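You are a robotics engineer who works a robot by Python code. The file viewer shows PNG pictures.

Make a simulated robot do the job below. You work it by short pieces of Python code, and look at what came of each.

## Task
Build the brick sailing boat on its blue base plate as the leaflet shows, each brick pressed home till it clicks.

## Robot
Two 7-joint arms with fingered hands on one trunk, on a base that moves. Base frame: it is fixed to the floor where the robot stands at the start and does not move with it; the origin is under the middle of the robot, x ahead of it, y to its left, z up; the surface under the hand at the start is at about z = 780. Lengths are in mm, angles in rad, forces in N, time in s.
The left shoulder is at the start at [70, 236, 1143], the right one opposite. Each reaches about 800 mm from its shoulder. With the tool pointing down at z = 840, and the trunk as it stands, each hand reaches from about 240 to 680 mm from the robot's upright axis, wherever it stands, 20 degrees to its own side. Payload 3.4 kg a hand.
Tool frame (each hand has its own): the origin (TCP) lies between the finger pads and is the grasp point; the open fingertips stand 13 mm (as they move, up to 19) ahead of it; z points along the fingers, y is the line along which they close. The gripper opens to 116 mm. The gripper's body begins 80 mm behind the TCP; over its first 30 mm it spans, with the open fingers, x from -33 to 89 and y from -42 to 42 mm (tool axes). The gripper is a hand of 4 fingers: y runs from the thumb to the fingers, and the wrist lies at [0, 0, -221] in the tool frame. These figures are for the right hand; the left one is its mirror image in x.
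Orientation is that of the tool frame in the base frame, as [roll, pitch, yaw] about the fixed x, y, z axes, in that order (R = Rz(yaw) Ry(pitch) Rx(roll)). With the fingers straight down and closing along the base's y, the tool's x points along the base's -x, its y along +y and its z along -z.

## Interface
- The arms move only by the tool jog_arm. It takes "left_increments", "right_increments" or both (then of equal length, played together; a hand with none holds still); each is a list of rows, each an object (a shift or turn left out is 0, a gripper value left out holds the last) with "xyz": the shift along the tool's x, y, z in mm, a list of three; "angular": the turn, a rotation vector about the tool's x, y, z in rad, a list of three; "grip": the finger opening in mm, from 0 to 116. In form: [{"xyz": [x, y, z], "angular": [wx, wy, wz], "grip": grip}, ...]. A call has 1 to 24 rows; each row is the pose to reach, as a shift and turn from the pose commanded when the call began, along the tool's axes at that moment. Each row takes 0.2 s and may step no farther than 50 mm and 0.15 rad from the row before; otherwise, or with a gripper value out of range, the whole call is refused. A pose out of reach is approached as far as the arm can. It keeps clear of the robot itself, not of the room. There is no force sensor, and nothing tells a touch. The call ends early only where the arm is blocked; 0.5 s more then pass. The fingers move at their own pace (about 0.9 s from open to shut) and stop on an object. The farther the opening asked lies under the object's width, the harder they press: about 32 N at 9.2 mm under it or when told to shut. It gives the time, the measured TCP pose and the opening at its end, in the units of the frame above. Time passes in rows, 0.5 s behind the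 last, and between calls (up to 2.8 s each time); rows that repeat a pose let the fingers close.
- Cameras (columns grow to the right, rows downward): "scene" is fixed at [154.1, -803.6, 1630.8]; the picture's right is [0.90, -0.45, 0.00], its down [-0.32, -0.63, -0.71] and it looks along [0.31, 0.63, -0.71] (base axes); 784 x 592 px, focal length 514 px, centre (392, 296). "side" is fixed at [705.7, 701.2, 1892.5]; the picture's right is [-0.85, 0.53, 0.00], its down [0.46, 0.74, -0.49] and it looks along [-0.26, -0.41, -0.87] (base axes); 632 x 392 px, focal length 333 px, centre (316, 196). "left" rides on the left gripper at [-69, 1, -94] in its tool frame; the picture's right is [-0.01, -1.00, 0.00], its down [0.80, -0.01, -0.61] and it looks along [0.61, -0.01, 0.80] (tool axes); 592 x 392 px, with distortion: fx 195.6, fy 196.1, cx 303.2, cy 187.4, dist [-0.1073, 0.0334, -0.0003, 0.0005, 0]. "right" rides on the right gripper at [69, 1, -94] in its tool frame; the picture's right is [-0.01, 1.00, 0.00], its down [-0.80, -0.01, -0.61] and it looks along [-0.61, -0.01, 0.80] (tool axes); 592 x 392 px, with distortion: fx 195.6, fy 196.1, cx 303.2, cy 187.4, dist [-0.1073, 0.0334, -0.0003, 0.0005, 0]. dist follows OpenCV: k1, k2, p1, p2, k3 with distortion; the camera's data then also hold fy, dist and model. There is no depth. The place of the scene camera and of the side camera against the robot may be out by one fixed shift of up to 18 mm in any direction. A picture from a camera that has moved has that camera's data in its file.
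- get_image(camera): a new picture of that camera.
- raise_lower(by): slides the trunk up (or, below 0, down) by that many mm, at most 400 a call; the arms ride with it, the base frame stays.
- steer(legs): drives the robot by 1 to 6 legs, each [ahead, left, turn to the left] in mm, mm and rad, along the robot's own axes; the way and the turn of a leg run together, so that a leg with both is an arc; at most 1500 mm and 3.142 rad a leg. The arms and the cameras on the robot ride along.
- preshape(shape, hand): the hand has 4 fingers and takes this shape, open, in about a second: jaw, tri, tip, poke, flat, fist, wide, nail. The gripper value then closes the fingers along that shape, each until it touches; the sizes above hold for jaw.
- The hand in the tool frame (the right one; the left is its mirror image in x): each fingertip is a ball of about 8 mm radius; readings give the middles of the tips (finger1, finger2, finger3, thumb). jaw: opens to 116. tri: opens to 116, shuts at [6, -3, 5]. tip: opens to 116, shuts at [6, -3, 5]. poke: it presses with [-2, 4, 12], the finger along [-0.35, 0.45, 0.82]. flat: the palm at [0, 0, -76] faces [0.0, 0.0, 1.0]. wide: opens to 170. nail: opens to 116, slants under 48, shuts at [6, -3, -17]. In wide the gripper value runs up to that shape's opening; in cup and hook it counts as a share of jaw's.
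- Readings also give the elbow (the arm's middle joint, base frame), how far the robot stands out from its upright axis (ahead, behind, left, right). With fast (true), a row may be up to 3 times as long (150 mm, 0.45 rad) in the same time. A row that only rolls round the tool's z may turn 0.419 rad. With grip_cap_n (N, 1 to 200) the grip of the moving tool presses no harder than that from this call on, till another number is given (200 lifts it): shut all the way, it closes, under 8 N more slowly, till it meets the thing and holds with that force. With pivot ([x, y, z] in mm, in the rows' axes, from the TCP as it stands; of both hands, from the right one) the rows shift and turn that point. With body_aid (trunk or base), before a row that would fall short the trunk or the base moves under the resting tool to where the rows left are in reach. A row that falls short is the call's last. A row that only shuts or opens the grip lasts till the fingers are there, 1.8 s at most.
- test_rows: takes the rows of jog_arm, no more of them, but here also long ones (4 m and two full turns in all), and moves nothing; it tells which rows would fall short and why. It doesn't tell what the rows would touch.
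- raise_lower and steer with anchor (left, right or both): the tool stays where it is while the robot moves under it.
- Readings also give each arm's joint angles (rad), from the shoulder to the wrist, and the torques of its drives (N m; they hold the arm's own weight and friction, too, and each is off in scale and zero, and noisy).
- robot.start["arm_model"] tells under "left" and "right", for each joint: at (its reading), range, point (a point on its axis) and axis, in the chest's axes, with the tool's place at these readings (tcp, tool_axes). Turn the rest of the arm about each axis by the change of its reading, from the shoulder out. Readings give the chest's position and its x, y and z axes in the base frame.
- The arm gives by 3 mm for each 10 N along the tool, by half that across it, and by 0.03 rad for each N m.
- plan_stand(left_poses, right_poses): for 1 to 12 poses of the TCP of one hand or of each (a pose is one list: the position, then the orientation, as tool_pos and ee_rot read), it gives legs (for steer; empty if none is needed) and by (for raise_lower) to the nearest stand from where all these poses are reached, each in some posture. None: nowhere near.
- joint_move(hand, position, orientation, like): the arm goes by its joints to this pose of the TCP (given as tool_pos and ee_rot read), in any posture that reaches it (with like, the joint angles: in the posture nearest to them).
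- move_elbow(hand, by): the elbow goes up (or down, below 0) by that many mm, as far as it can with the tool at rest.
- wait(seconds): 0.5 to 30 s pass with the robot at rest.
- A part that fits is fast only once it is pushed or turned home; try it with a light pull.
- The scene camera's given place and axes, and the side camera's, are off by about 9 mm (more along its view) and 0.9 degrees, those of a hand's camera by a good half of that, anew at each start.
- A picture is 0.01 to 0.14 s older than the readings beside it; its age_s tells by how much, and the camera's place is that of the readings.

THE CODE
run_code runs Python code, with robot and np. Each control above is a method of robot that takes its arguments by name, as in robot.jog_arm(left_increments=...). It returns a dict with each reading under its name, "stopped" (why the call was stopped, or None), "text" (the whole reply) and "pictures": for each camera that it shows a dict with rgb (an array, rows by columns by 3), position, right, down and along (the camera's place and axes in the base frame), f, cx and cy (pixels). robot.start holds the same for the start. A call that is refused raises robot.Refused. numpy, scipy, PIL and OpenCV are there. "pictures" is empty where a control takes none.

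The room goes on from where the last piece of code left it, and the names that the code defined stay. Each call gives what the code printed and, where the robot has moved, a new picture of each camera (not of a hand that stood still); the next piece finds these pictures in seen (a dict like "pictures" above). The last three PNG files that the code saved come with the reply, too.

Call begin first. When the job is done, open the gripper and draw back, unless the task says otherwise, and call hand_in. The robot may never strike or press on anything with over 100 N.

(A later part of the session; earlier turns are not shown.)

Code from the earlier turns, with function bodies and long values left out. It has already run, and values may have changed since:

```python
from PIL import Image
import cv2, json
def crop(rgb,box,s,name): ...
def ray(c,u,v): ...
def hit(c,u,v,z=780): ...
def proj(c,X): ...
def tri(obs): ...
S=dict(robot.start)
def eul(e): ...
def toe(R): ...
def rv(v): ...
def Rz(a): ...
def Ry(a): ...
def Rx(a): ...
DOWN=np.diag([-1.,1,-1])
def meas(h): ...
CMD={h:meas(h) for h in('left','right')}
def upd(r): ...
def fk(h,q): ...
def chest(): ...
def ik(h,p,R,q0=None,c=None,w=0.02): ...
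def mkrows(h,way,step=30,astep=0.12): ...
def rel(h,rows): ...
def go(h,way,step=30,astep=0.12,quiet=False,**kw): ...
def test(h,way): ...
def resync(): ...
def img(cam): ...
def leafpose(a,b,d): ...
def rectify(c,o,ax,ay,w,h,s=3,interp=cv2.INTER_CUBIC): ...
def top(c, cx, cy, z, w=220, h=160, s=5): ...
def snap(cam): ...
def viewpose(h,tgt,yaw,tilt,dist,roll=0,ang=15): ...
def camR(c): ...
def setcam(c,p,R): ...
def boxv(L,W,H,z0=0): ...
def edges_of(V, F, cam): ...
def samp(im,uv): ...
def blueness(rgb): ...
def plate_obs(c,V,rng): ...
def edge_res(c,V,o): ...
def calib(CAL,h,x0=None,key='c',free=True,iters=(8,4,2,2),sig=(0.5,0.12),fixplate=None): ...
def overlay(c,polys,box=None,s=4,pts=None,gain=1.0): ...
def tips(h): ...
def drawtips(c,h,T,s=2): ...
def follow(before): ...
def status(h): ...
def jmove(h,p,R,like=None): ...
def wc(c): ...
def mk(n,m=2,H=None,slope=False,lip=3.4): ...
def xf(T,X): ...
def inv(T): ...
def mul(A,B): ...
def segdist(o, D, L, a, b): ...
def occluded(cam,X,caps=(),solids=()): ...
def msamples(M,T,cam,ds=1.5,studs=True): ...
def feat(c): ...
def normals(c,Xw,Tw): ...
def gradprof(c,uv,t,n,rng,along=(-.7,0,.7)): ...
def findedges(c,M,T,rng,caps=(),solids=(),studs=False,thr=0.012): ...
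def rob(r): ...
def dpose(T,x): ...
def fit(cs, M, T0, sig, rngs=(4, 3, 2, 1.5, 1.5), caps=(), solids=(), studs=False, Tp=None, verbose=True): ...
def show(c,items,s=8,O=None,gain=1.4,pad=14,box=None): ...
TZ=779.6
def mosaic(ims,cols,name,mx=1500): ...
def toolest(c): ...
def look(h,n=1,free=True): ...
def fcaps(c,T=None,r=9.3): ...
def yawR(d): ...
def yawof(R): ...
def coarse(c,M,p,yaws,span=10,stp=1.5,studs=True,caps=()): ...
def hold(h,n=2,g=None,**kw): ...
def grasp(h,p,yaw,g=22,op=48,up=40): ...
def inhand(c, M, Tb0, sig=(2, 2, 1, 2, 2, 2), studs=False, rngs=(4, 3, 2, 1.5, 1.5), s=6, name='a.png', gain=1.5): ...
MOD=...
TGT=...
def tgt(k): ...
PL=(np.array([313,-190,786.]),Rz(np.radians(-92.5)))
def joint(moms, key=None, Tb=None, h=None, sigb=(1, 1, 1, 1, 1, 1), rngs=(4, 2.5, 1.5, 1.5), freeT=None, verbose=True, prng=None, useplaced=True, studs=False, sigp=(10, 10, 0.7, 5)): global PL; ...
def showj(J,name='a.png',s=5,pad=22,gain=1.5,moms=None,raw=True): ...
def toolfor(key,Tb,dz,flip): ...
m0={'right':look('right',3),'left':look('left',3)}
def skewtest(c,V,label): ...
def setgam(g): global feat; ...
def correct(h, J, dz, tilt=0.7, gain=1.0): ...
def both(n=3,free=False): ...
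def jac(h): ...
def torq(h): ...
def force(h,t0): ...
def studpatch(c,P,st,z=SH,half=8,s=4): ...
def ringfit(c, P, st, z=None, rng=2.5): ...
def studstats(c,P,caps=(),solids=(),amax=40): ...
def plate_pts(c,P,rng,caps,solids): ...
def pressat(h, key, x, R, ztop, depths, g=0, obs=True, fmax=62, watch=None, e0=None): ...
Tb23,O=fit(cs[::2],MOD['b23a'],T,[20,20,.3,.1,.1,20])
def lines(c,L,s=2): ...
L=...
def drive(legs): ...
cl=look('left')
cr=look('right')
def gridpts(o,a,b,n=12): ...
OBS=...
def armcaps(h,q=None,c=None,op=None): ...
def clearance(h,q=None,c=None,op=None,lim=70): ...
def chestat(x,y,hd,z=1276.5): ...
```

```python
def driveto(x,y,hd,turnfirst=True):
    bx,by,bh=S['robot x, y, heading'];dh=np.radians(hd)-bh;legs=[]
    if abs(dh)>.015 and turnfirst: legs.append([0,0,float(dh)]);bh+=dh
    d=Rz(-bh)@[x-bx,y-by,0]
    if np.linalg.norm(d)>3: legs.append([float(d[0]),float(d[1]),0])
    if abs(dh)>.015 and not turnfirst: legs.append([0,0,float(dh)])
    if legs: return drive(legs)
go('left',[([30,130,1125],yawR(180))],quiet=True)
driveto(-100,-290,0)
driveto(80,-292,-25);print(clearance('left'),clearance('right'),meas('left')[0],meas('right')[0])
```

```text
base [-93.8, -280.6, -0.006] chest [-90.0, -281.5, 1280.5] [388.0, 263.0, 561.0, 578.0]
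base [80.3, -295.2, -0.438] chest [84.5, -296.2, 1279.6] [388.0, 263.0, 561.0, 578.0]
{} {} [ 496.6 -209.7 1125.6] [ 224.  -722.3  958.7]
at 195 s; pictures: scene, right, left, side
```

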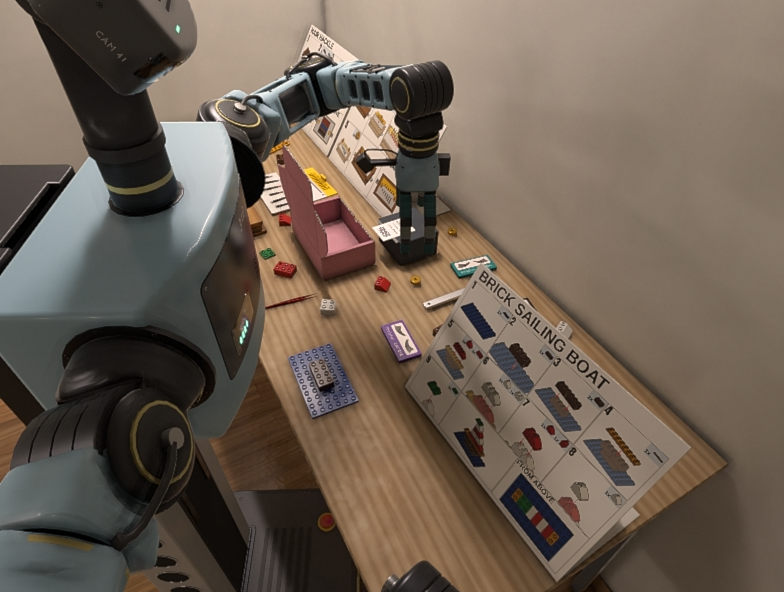

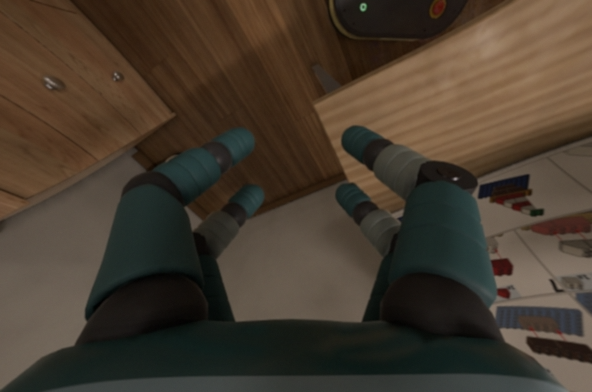

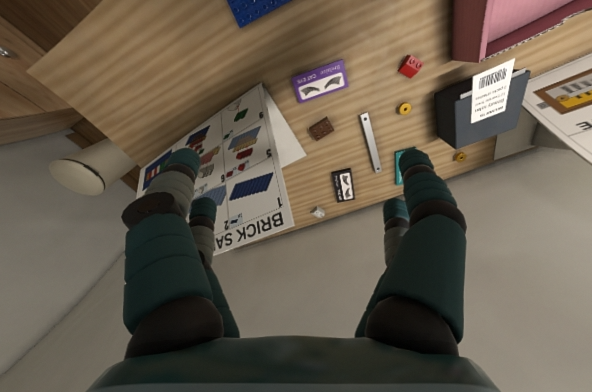

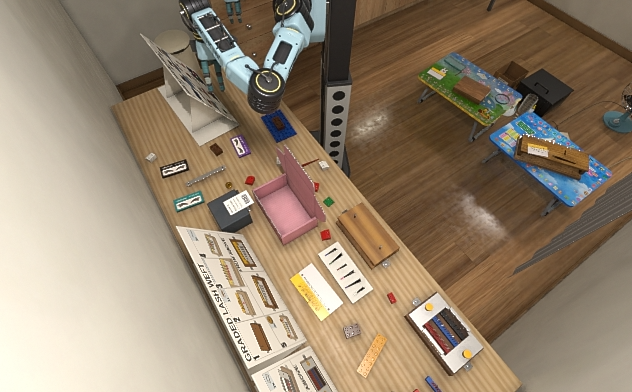

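```python
driveto(195,-295,-25);print(clearance('left'),clearance('right'))
def safego(h,way,minc=15,**kw):
    for w in way:
        q,e,m=ik(h,w[0],w[1],w=0.002);cl_=clearance(h,q,op=w[2] if len(w)>2 else None)
        if e>.3 or (cl_ and min(cl_.values())<minc): print('NOT GOING',w[0],e,cl_);return False
        r=go(h,[w],quiet=True,**kw)
        if r['stopped']: return False
    status(h);print('  clear',clearance(h),'elbow',S[h+'_elbow']);return True
Rt=Ry(-np.radians(10))@yawR(180)
safego('left',[([690,-150,1110],yawR(170),60),([730,-150,1000],yawR(180),60),([770,-200,930],Rt,60),([795,-290,880],Rt,60)])
c=look('left',3)
MS=MOD['ws1']
T=coarse(c,MS,[845,-312,TZ],range(0,360,6),14,2);T,O=fit(c,MS,T,[20,20,.3,.1,.1,20],caps=fcaps(c))
mosaic(show(c,[(MS,T)],7,O[0],1),2,'a.png')
```

```text
base [197.4, -292.6, -0.44] chest [198.4, -296.0, 1279.4] [388.0, 263.0, 561.0, 578.0]
{} {}
left t 204.1 pos [ 794.7 -288.2  881. ] err [-0.3  1.8  1. ] rerr [-0.15  0.03  0.09] open 60.1 q [ 0.88  0.73 -1.14  1.45  0.93 -1.36 -0.47] chest z 1281.3
  clear {} elbow [587.4, -37.1, 1150.0]
 fit p [ 835.16 -313.68  779.64] rpy [ -0.    -0.02 -63.07] n 152 inl 93 med 0.3 sd [0.26 0.11 0.29 0.1  0.1  0.43]
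at 204 s; pictures: scene, right, left, side, a.png
```

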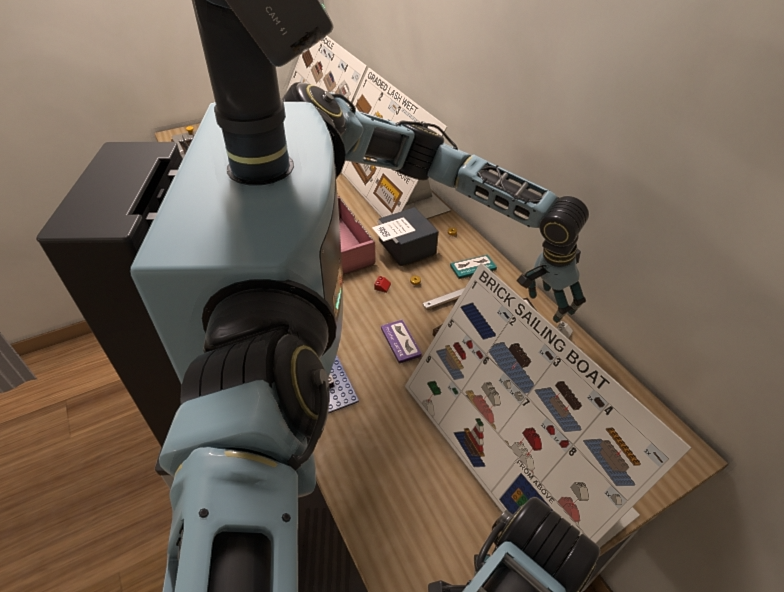

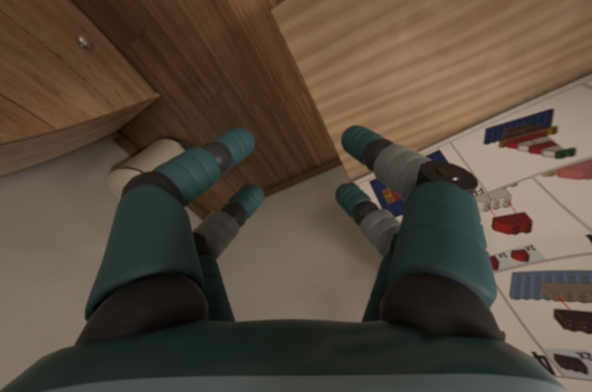

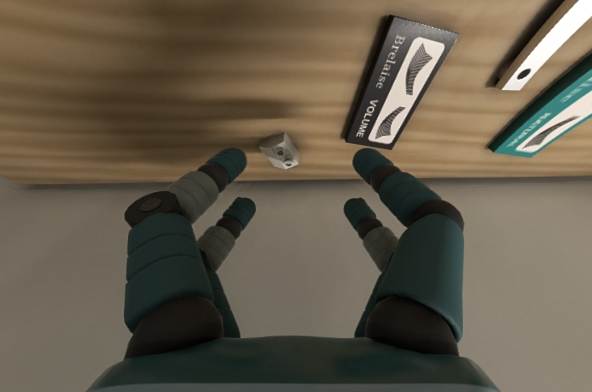

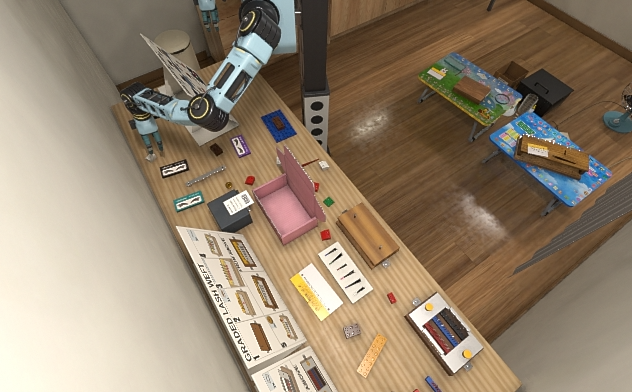

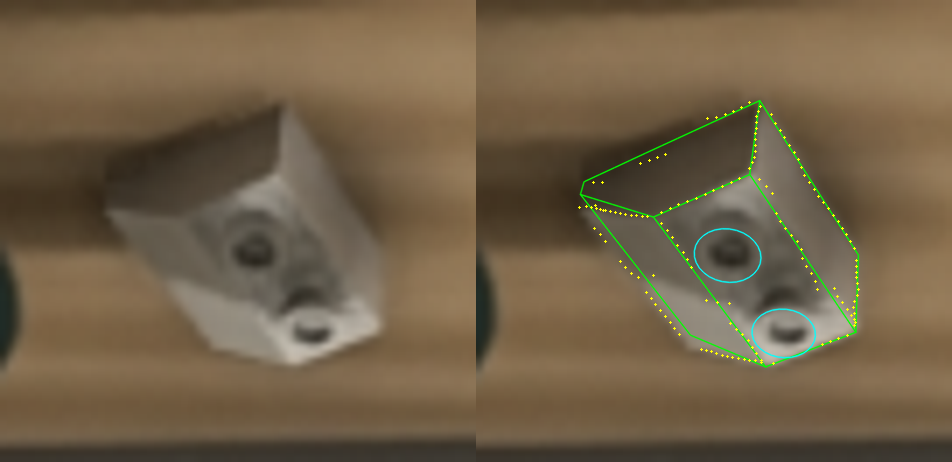

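```python
for lip in (5,6.4,8):
    MS=mk(2,slope=True,lip=lip);T2,O=fit(c,MS,T,[20,20,.3,.1,.1,20],caps=fcaps(c))
MS=mk(2,slope=True,lip=6.4);T,O=fit(c,MS,T,[20,20,.3,.1,.1,20],caps=fcaps(c));cw=c
print('table back edge',hit(c,300,181,TZ),hit(c,520,178,TZ),hit(c,80,185,TZ))
cr=look('right')
L=[((x,-1500,0),(x,-700,0),col) for x,col in((900,(0,255,0)),(950,(255,0,0)),(1000,(0,255,255)))]
a=lines(cr,L,4)[560:960,700:1500]
b=overlay(m0['left'],[],[225,200,375,340],4,gain=1.4)
mosaic([a,b],2,'a.png')
kk=m0['left'];Tr=m0['right']['T']
for uv in ((240,274),(353,274),(243,310),(352,310)):
    d=ray(kk,*uv);o=xf(inv(Tr),kk['position']);d=Tr[1].T@d;print(o+d*(-19-o[0])/d[0])
```

```text
fit p [ 835.32 -313.7   779.73] rpy [  0.    -0.06 -62.56] n 162 inl 124 med 0.31 sd [0.25 0.11 0.29 0.1  0.1  0.39]
 fit p [ 835.13 -313.61  779.59] rpy [ -0.02  -0.03 -62.87] n 158 inl 132 med 0.14 sd [0.24 0.1  0.28 0.1  0.1  0.32]
 fit p [ 834.9  -313.61  779.45] rpy [ -0.03  -0.   -63.49] n 151 inl 112 med 0.22 sd [0.24 0.11 0.29 0.1  0.1  0.36]
 fit p [ 835.13 -313.61  779.59] rpy [ -0.02  -0.03 -62.87] n 158 inl 132 med 0.14 sd [0.24 0.1  0.28 0.1  0.1  0.32]
table back edge [ 886.45 -290.93  779.6 ] [875.78  11.8  779.6 ] [ 897.95 -613.13  779.6 ]
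[-19.    55.03 -37.94]
[-19.   -55.33 -36.06]
[-19.    47.67 -68.69]
[-19.   -50.93 -67.7 ]
at 204 s; pictures: a.png
```

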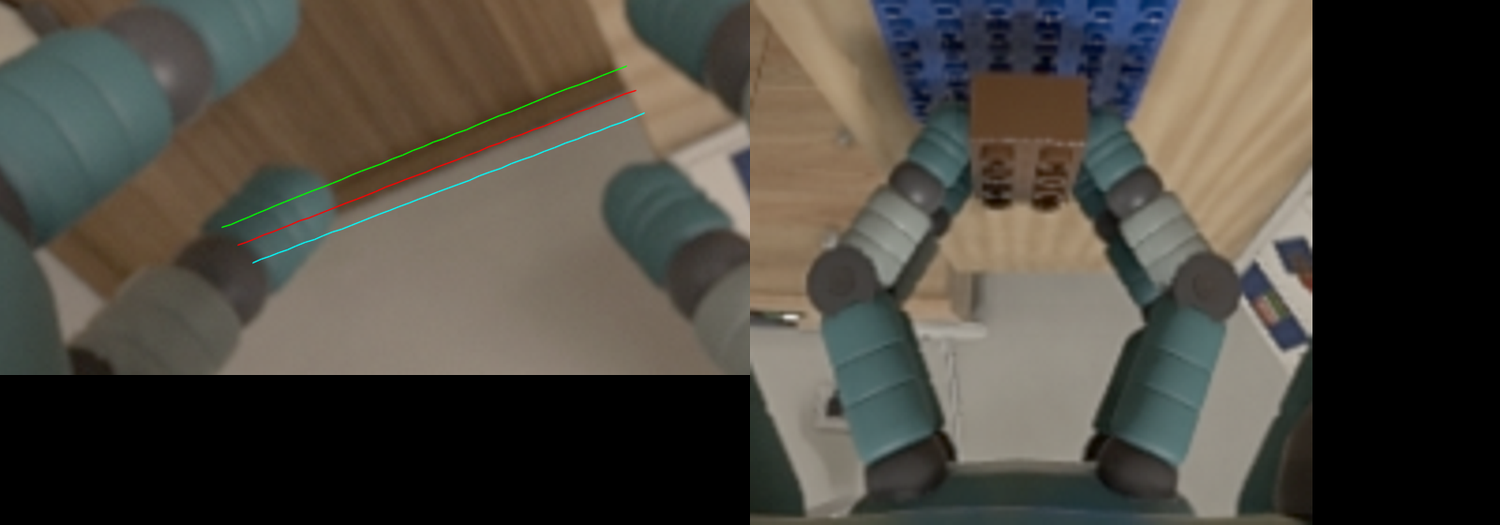

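```python
for k in ('rs1','rs2','ws1','ws2'): MOD[k]=mk(2,slope=True,lip=6.4)
def armcaps(h,q=None,c=None,op=None):
    cp,cR=c or chest();q=np.array(S[h+'_joint angles']) if q is None else q
    p,R,pts=fk(h,q);W=lambda v:cR@v+cp;T=(W(p),cR@R);s=1 if h=='right' else -1;op=S[h+'_opening'] if op is None else op
    C={'upper':(W(pts[1]),W(pts[3]),65),'fore':(W(pts[3]),W(pts[5]),52),'wrist':(W(pts[5]),xf(T,[0,0,-110]),48),'cam':(xf(T,[s*20,0,-125]),xf(T,[s*72,0,-100]),24)}
    ky=46+max(0,op-28)*.17
    for a in(1,-1):
        for b in (1,-1):
            C['f%d%d'%(a,b)]=(xf(T,[19*a,b*(op/2+8),5]),xf(T,[19*a,b*ky,-37]),10);C['g%d%d'%(a,b)]=(xf(T,[19*a,b*ky,-37]),xf(T,[19*a,b*30,-95]),12)
    return C
OBS['wall']=gridpts([903,-600,780],[0,1500,0],[0,0,600],25)
def pinchpose(T,xb,xt,zc=12.5,flip=False):
    # brick point (xb,0,zc) goes between the finger pair at tool x = xt; tool x along brick +x (or against it)
    R=T[1]@(np.diag([1.,-1,-1]) if not flip else DOWN)
    return xf(T,[xb,0,zc])-R@np.array([xt,0,4.5]),R
p,R=pinchpose(T,-7,19);print(p,yawof(R@DOWN))
safego('left',[(p+[-20,0,70],R,44),(p+[0,0,45],R,44)],minc=8)
c=look('left',3);T,O=fit(c,MS,T,[3,3,.3,.1,.1,3],caps=fcaps(c))
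mosaic(show(c,[(MS,T)],7,O[0],1),2,'a.png')
```

```text
[ 823.28 -290.46  796.58] 117.12561436839755
left t 207.6 pos [ 824.2 -291.6  844.7] err [ 0.92 -1.14  3.12] rerr [-0.08 -0.16  0.25] open 43.9 q [ 1.    0.53 -1.22  0.94  1.15 -1.31 -1.85] chest z 1282.0
  clear {('wall', 'fore'): 30, ('wall', 'wrist'): 34, ('wall', 'cam'): 66, ('wall', 'fing'): 18} elbow [602.6, -94.2, 1152.4]
 fit p [ 836.43 -313.58  779.65] rpy [ -0.01  -0.1  -62.53] n 146 inl 146 med 0.1 sd [0.1  0.15 0.24 0.1  0.1  0.31]
at 208 s; pictures: scene, left, side, a.png
```

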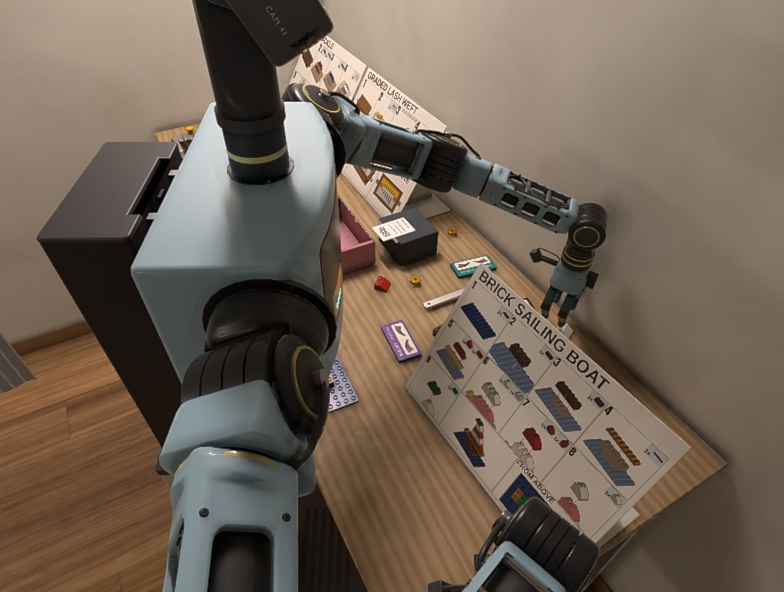

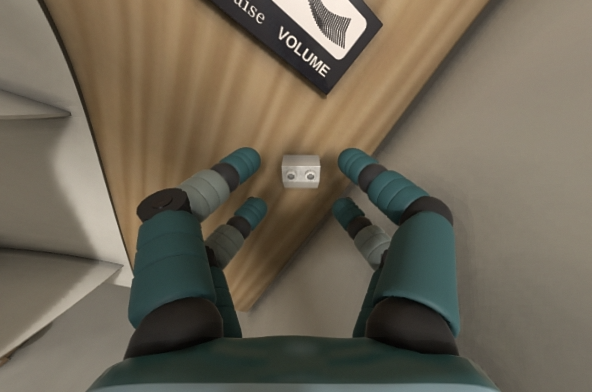

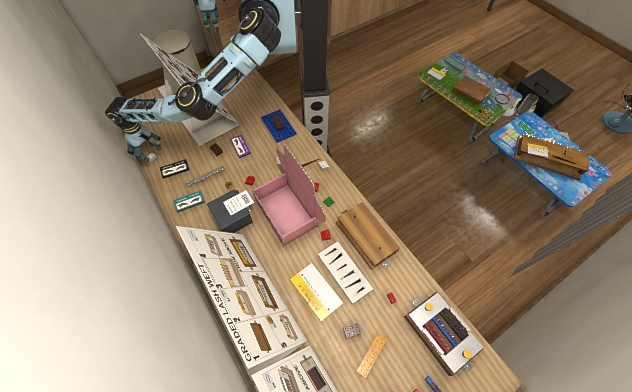

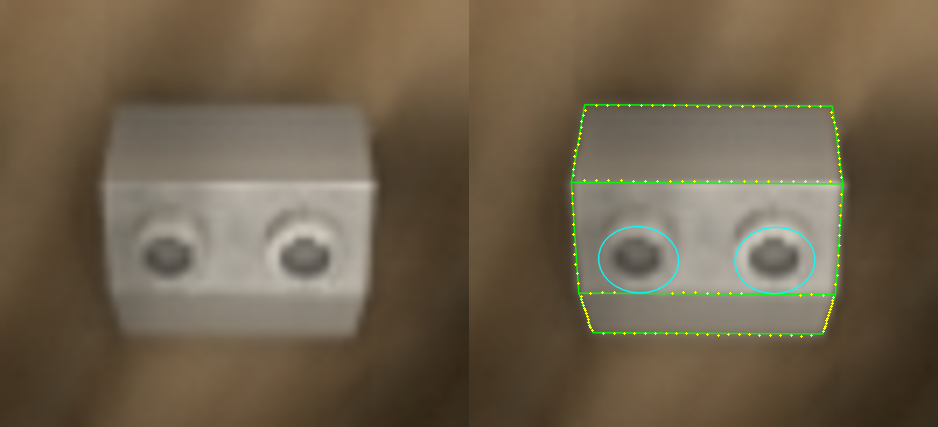

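```python
p,R=pinchpose(T,-7,19)
print('box corner in tool frame',xf(inv((p,R)),hit(c,324,97,TZ+8)),xf(inv((p,R)),hit(c,381,24,TZ+12)))
def grasp(h,p,R,g=22,op=46,up=30,w=32):
    p=np.array(p,float)
    go(h,[(p+[0,0,22],R,op)],quiet=True,step=12);look(h);go(h,[(p,R)],step=6,quiet=True)
    go(h,[(None,None,w+4)],quiet=True)
    go(h,[(None,None,g),(None,None,g),(None,None,g)]);print(tips(h).tolist())
    go(h,[(p+[0,0,8],R)],step=4,quiet=True);go(h,[(p+[0,0,up],R)],step=12,quiet=True)
    return look(h,3)
c1=grasp('left',p,R,op=44)
Tb=inhand(c1,MS,mul(inv((p,R)),T),sig=(2,2,2,2,5,2),s=6,gain=1)
```

```text
box corner in tool frame [-41.14 -16.34   8.93] [-84.74 -47.3    4.85]
left t 212.7 pos [ 822.8 -290.5  796.7] err [-1.62 -0.02  0.09] rerr [ 0.06 -0.02 -0.04] open 21.4 q [ 0.96  0.41 -1.22  0.72  1.14 -1.2  -1.94] chest z 1282.0
[[-18.4, 19.1, 4.4], [18.5, 21.9, 6.4], [18.5, -22.7, 6.5], [-18.5, -18.7, 5.2]]
 fit p [-25.92  -0.26 -15.77] rpy [  -0.1    -0.52 -179.52] n 105 inl 93 med 0.08 sd [0.29 0.15 0.27 0.38 0.36 0.54]
at 215 s; pictures: scene, left, side, a.png
```

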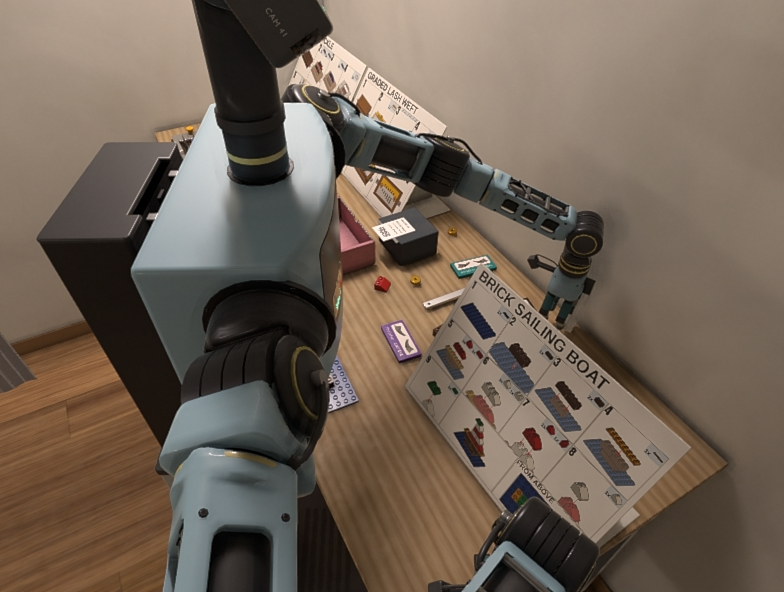

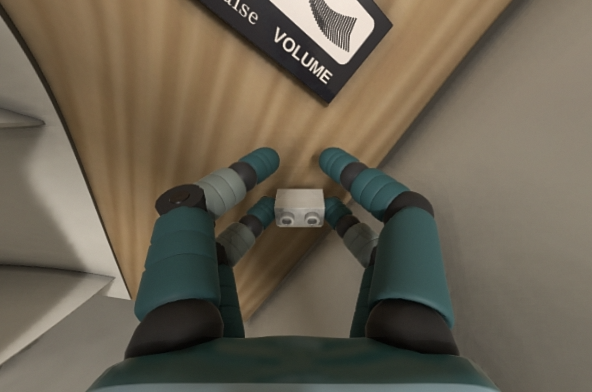

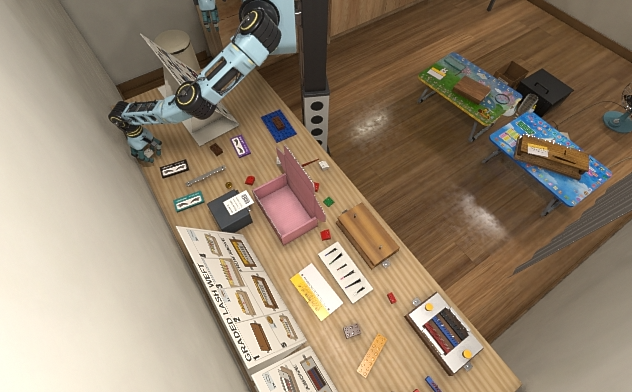

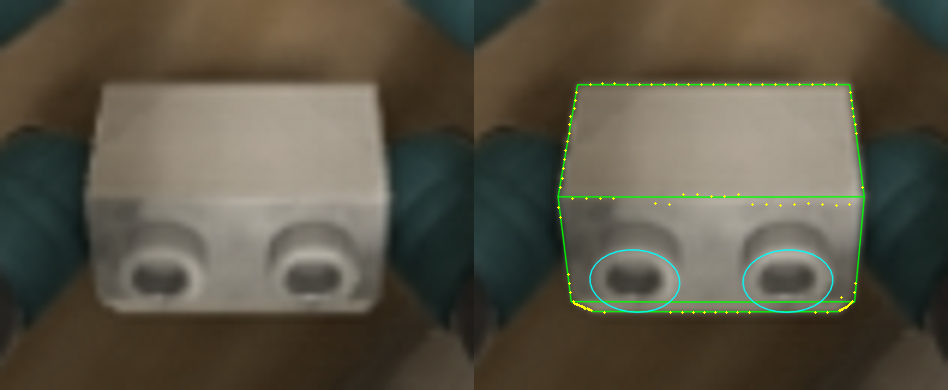

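```python
ok=safego('left',[([780,-270,880],R),([720,-170,920],R),([660,-140,950],R)],minc=10)
if ok:
    driveto(60,-290,-25);print(clearance('left'),clearance('right'))
    Rs=yawR(100)
    ok=safego('left',[([420,-160,930],Rs),([340,-260,900],Rs),([325,-360,850],Rs)])
    if ok:
        c=look('left',2);Tb=inhand(c,MS,Tb,sig=(2,2,2,2,5,2),name=None)
        z=TZ+Tb[0][2]
        go('left',[([325,-360,z+5],Rs)],step=12,quiet=True);look('left');go('left',[([325,-360,z-.3],Rs)],step=3)
        go('left',[(None,None,30),(None,None,36),(None,None,46)],quiet=True)
        go('left',[([325,-360,850],Rs)],step=10)
        c=look('left');T=coarse(c,MS,mul((np.array([325,-360,z]),Rs),Tb)[0],[-84,-80,-76],4,1);TWS,O=fit(c,MS,T,[3,3,.3,.1,.1,3],caps=fcaps(c))
```

```text
left t 219.2 pos [ 662.3 -137.9  948.2] err [ 2.3  2.1 -1.8] rerr [ 0.06 -0.02 -0.04] open 22.3 q [ 0.81  1.49 -1.16  2.17  1.31 -1.31 -1.52] chest z 1279.8
  clear {} elbow [511.2, 117.5, 1253.0]
base [61.9, -289.3, -0.435] chest [62.6, -292.0, 1280.1] [414.0, 263.0, 572.0, 577.0]
{} {}
left t 227.2 pos [ 323.1 -362.   851.7] err [-1.9 -2.   1.7] rerr [ 0.22  0.07 -0.16] open 22.3 q [ 0.65  0.53 -1.46  2.09  0.7  -1.61 -1.04] chest z 1279.5
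  clear {} elbow [408.9, -65.9, 1080.2]
 fit p [-26.31   0.64 -16.77] rpy [ -2.89   1.36 178.52] n 96 inl 79 med 0.16 sd [0.4  0.29 0.4  0.74 0.32 0.88]
left t 229.5 pos [ 324.2 -359.4  796.3] err [-0.8   0.6   0.23] rerr [-0.18 -0.3   0.3 ] open 22.3 q [ 0.59  0.52 -1.52  1.93  0.61 -1.47 -1.08] chest z 1280.2
left t 233.3 pos [ 325.9 -357.6  850.2] err [0.9 2.4 0.2] rerr [-0.06 -0.34  0.19] open 45.7 q [ 0.64  0.55 -1.47  2.09  0.69 -1.61 -1.04] chest z 1280.1
 fit p [ 329.79 -384.32  779.67] rpy [  0.01  -0.04 -79.01] n 145 inl 118 med 0.09 sd [0.08 0.18 0.25 0.1  0.1  0.36]
at 233 s; pictures: scene, right, left, side
```

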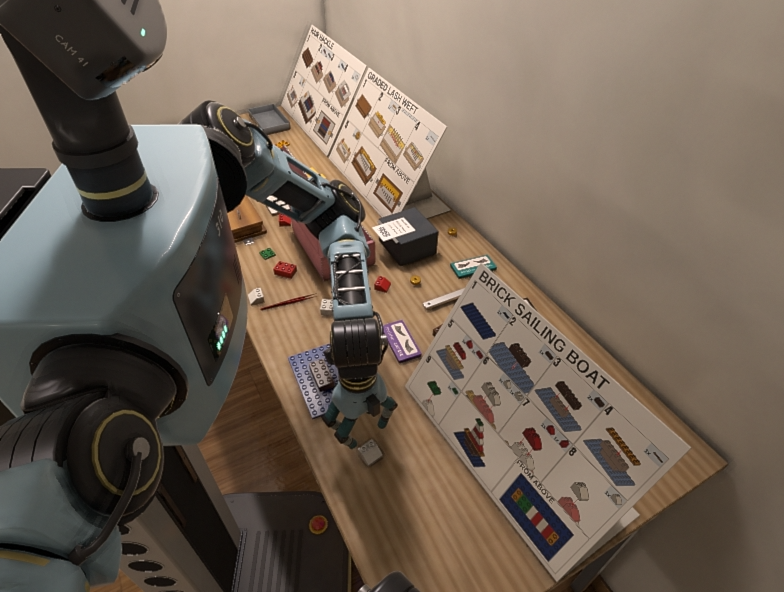

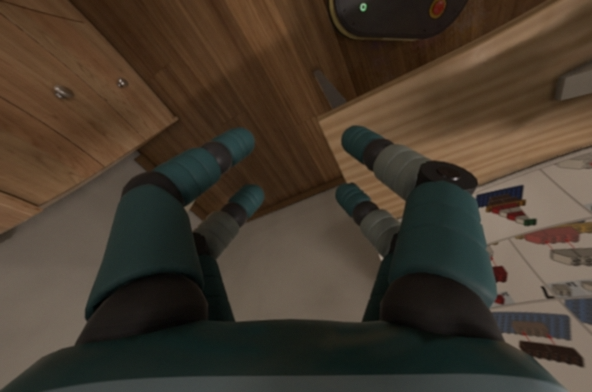

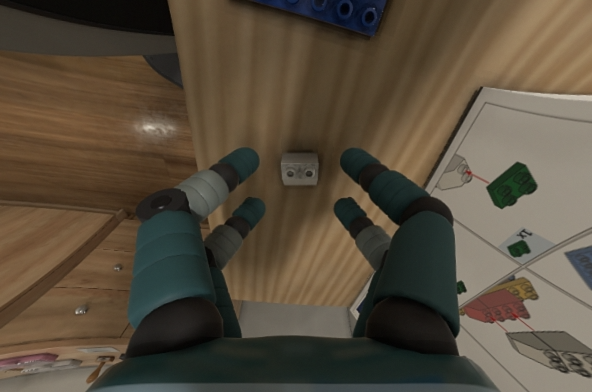

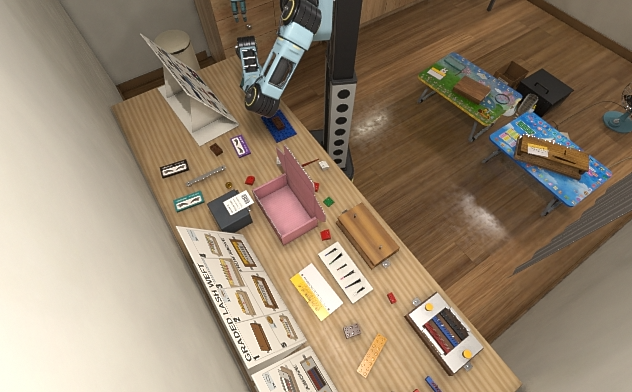

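```python
M23=MOD['b23a']
T=(Tb23[0],Tb23[1]@Rz(np.pi));print(yawof(T[1]))
def jawpose(T,zc=13.5,tilt=0,flip=False,xb=0):
    R=T[1]@(np.diag([1.,-1,-1]) if not flip else DOWN)@Ry(np.radians(tilt))
    return xf(T,[xb,0,zc])-R@np.array([0,0,4.5]),R
p,R=jawpose(T,13,8);print(p,R[:,2])
ok=safego('left',[([350,-240,900],yawR(100)),([470,-150,900],R),(p+[0,35,70],R,50),(p+[0,15,45],R,50)],minc=12)
c=look('left',2);T=coarse(c,M23,T[0],yawof(T[1])+np.arange(-4,5,2),5,1,caps=fcaps(c));T,O=fit(c,M23,T,[3,3,.3,.1,.1,3],rngs=(2,1.5,1.5),caps=fcaps(c))
mosaic(show(c,[(M23,T)],5,O[0],1.3),2,'a.png')
p,R=jawpose(T,13,8);print(clearance('left',ik('left',p,R,w=.002)[0]))
```

```text
-80.64518799465596
[ 595.38 -206.57  796.77] [ 0.02 -0.14 -0.99]
left t 239.2 pos [ 598.3 -189.4  840.5] err [ 2.92  2.17 -1.27] rerr [-0.29  0.07  0.02] open 49.2 q [ 0.76  1.13 -1.25  1.67  1.25 -1.06 -2.  ] chest z 1281.4
  clear {('leaflet', 'fore'): 62, ('leaflet', 'wrist'): 54, ('leaflet', 'fing'): 59} elbow [415.4, 62.5, 1185.0]
 fit p [ 595.35 -207.4   778.88] rpy [  0.    0.  -80.3] n 129 inl 127 med 0.09 sd [0.06 0.16 0.22 0.1  0.1  0.2 ]
{('lid', 'upper'): 62, ('leaflet', 'fore'): 42, ('leaflet', 'wrist'): 44, ('leaflet', 'fing'): 58}
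at 239 s; pictures: scene, left, side, a.png
```

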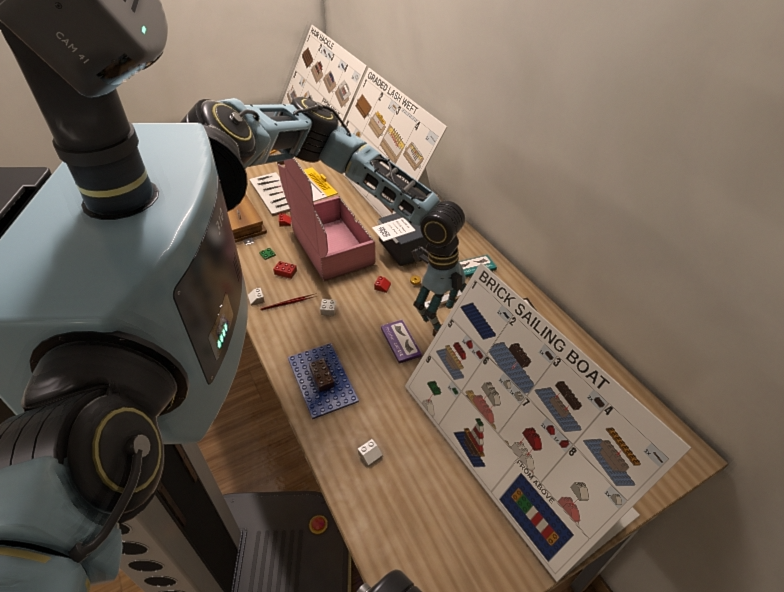

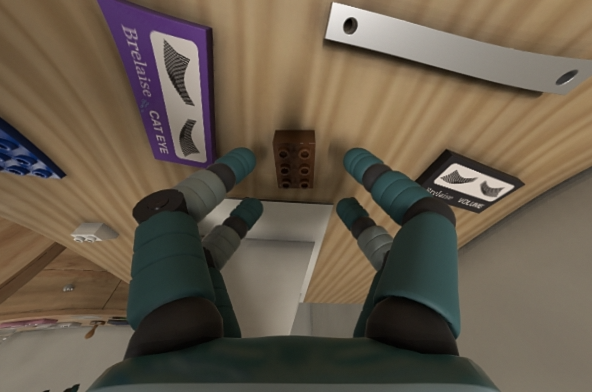

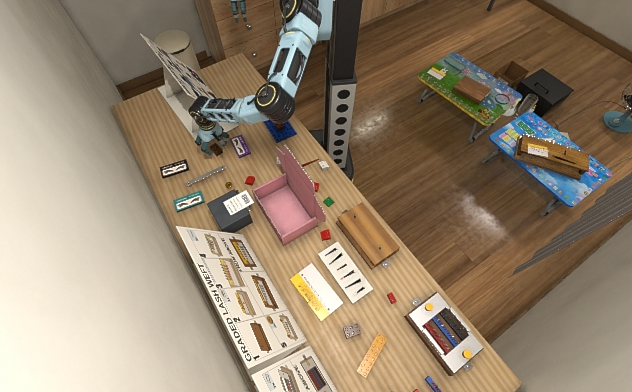

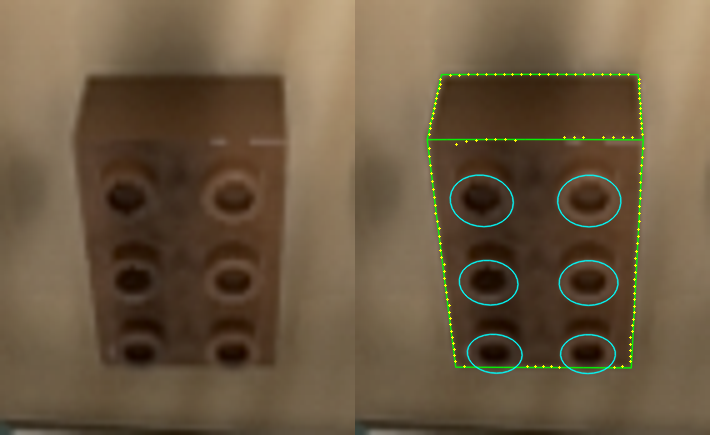

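```python
p,R=jawpose(T,13,4)
c1=grasp('left',p,R,op=46)
Tb=inhand(c1,M23,mul(inv((p,R)),T),sig=(2,2,2,2,2,2),s=5,gain=1.3)
if safego('left',[([560,-160,880],R),([370,-170,910],yawR(115))]):
    driveto(20,-190,0);status('left');status('right');print(clearance('left'),clearance('right'))
```

```text
left t 243.9 pos [ 594.2 -207.3  797.3] err [-1.09 -0.21  0.93] rerr [ 0.2  -0.23  0.11] open 28.3 q [ 0.75  0.96 -1.29  1.52  1.14 -1.08 -1.95] chest z 1281.4
[[-19.5, 21.6, 4.4], [19.5, 21.6, 4.5], [18.9, -20.8, 4.3], [-18.7, -20.9, 2.8]]
 fit p [  1.72   0.27 -15.91] rpy [   0.53    5.34 -179.38] n 86 inl 76 med 0.1 sd [0.17 0.27 0.26 0.87 0.28 0.48]
NOT GOING [370, -170, 910] 1.1478901736241072 {}
at 247 s; pictures: scene, left, side, a.png
```

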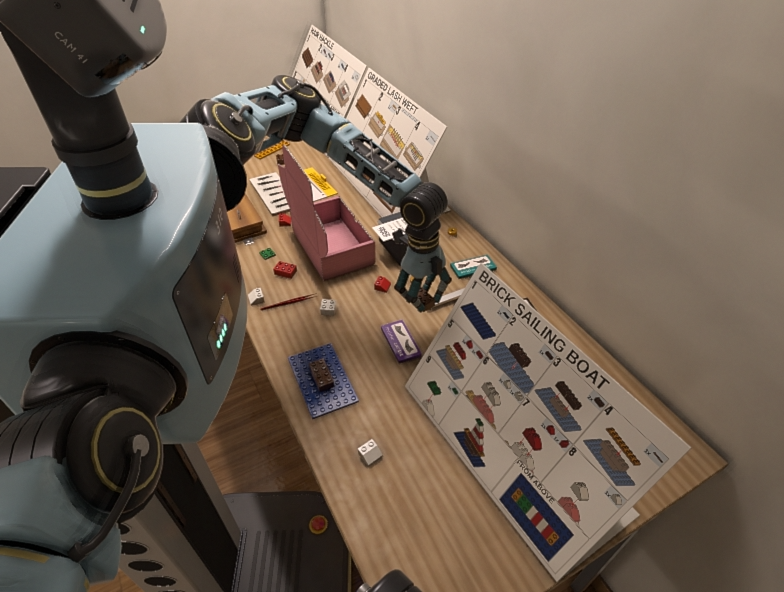

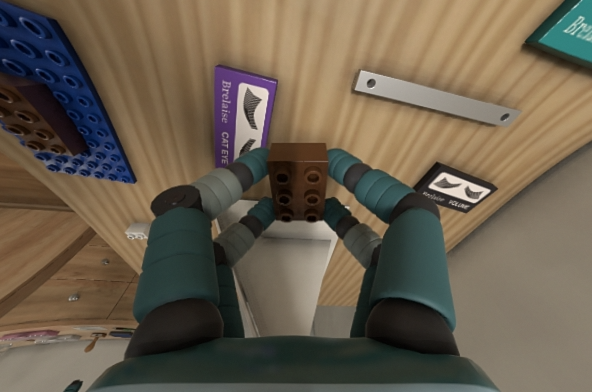

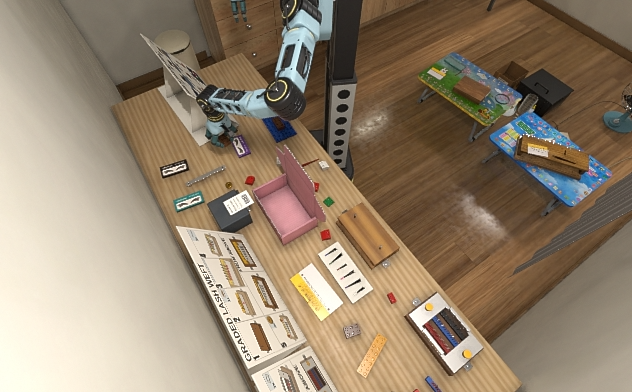

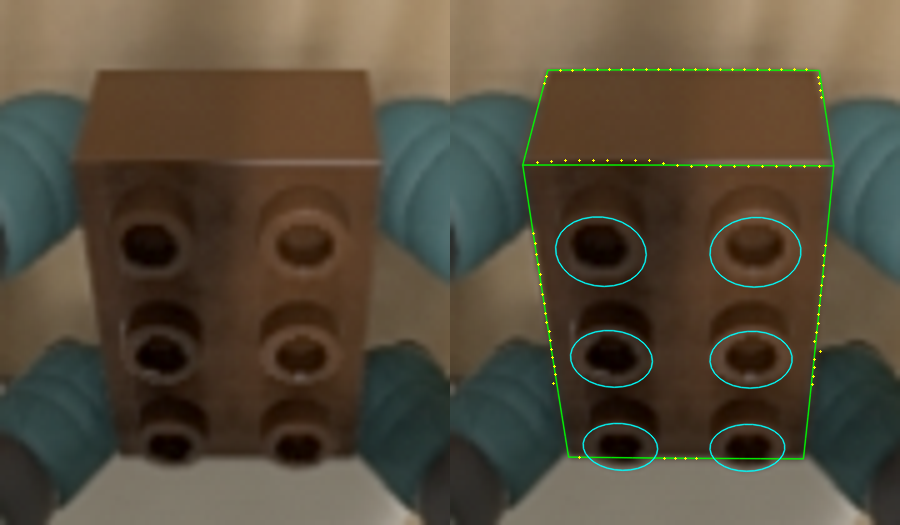

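```python
if safego('left',[([450,-170,900],R),([385,-290,900],yawR(75))]):
    driveto(20,-190,0);status('left');status('right');print(clearance('left'),clearance('right'))
def flipfor(key,Tb,h):
    # which way round the brick goes, so that the camera is on the hand's own side
    p,R=toolfor(key,Tb,0,False);return (R[:,0]@PL[1][:,0])<0
def obspose(h,key,dist=125,tilt=20):
    s=-1 if h=='left' else 1;x,z=TGT[key]
    R=PL[1]@np.diag([1.,-1,-1])@Ry(np.radians(-s*tilt))
    return xf(PL,[x+s*dist,0,max(48,z+35)]),R
print(flipfor('b23a',Tb,'left'),obspose('right','b23a'),obspose('left','b24'))
```

```text
left t 250.1 pos [ 382.3 -289.3  899.5] err [-2.7  0.7 -0.5] rerr [ 0.17 -0.02  0.03] open 28.2 q [ 0.76  0.9  -1.39  2.31  0.9  -1.55 -1.6 ] chest z 1280.9
  clear {('lid', 'upper'): 65} elbow [430.0, 12.4, 1146.0]
base [23.8, -195.2, 0.003] chest [21.7, -192.8, 1281.6] [359.0, 263.0, 497.0, 578.0]
left t 254.3 pos [308.7 -52.4 898.9] err [0. 0. 0.] rerr [0. 0. 0.] open 27.4 q [ 0.76  0.9  -1.39  2.31  0.9  -1.55 -1.6 ] chest z 1281.6
right t 254.3 pos [ 326.9 -520.9  958.9] err [0. 0. 0.] rerr [0. 0. 0.] open 45.8 q [ 0.41  1.66 -0.83  2.36 -1.81  1.22  2.35] chest z 1281.6
{} {}
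False (array([ 309.96, -290.99,  839.96]), array([[-0.04, -1.  ,  0.01],
       [-0.94,  0.04,  0.34],
       [-0.34,  0.  , -0.94]])) (array([318.92, -65.16, 833.76]), array([[-0.04, -1.  , -0.01],
       [-0.94,  0.04, -0.34],
       [ 0.34,  0.  , -0.94]]))
at 254 s; pictures: scene, right, left, side
```

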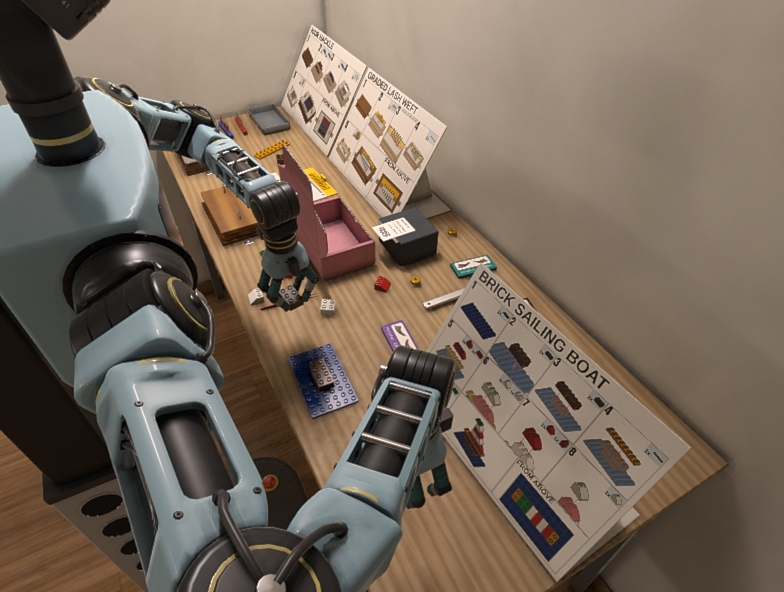

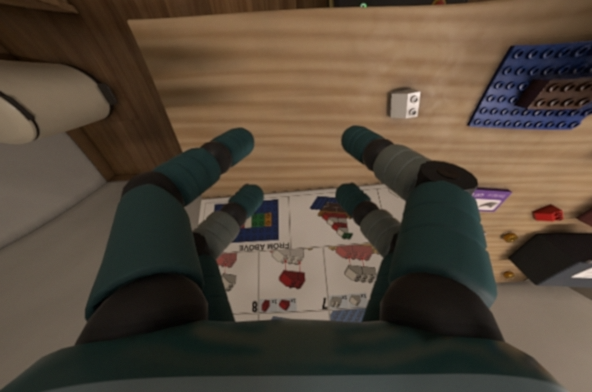

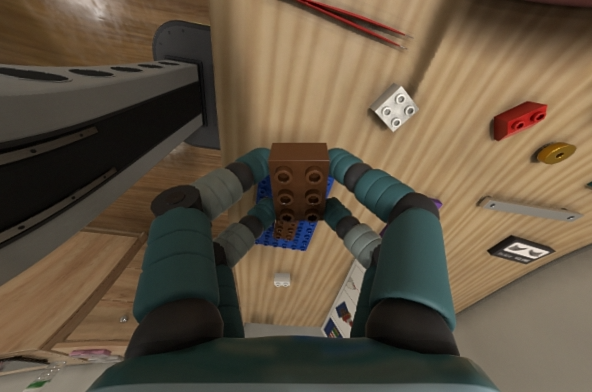

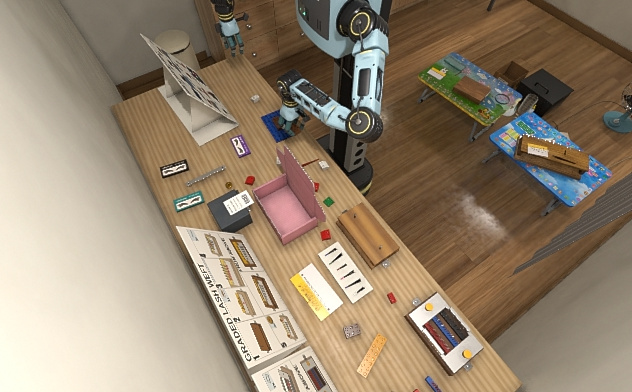

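```python
OTHER={'left':'right','right':'left'}
def plate_locate(c):
    global PL
    J=joint([{c['hand']:c}],prng=12,useplaced=False,rngs=(4,2.5,2));return J
def align(h,key,Tb,sigb=(.7,.7,.7,1,1,1),obs=True,dzs=(11,6.5),dist=125,hover=20):
    o=OTHER[h];p,R=toolfor(key,Tb,hover,False)
    if obs:
        po,Ro=obspose(o,key,dist)
        if np.linalg.norm(CMD[o][0]-po)>60: go(o,[(po+Ro@[0,0,-60]+[0,0,20],Ro,100),(po,Ro)],quiet=True)
        else: go(o,[(po,Ro,100)],quiet=True)
    go(h,[(p+[0,0,25],R),(p,R)],step=20,quiet=True)
    ms=[both(free=True) if obs else {h:look(h,3)}]
    J=joint(ms,key,Tb,h,sigb=sigb,prng=8)
    for dz in dzs:
        go(h,[correct(h,J,dz)],step=4,quiet=True);ms.append(both() if obs else {h:look(h,3,False)})
        J=joint(ms[-2:],key,J['B'],h,sigb=sigb,sigp=(1,1,.5,.5))
    showj(J);return J
J=align('left','b23b',Tb)
```

```text
0rP:94/0.04 0rS:95/0.52 0rB:89/0.19 0lP:63/0.07 0lS:122/0.14 0lB:90/0.15
 plate [ 313.14 -189.25  785.54] -92.43
 REL b23b [ 0.54  1.57 21.86 -0.4  -0.67  0.2 ] sd [0.15 0.17 0.13 0.45 0.25 0.3 ]
0rP:94/0.04 0rS:94/0.51 0rB:89/0.21 0lP:63/0.07 0lS:122/0.14 0lB:89/0.12 1rP:93/0.05 1rS:63/0.46 1rB:78/0.37 1lP:60/0.09 1lS:113/0.16 1lB:87/0.11
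 plate [ 313.26 -189.11  785.55] -92.44
 REL b23b [-0.3   0.9  10.86 -0.2  -0.12 -0.28] sd [0.13 0.13 0.14 0.37 0.2  0.23]
0rP:94/0.06 0rS:63/0.44 0rB:78/0.36 0lP:60/0.09 0lS:113/0.16 0lB:87/0.09 1rP:83/0.04 1rS:38/0.39 1rB:79/0.23 1lP:62/0.08 1lS:111/0.20 1lB:82/0.09
 plate [ 313.35 -189.07  785.73] -92.43
 REL b23b [ 0.02 -0.05  6.06  0.12  0.01  0.01] sd [0.15 0.14 0.13 0.41 0.21 0.27]
at 264 s; pictures: scene, right, left, side, a.png
```

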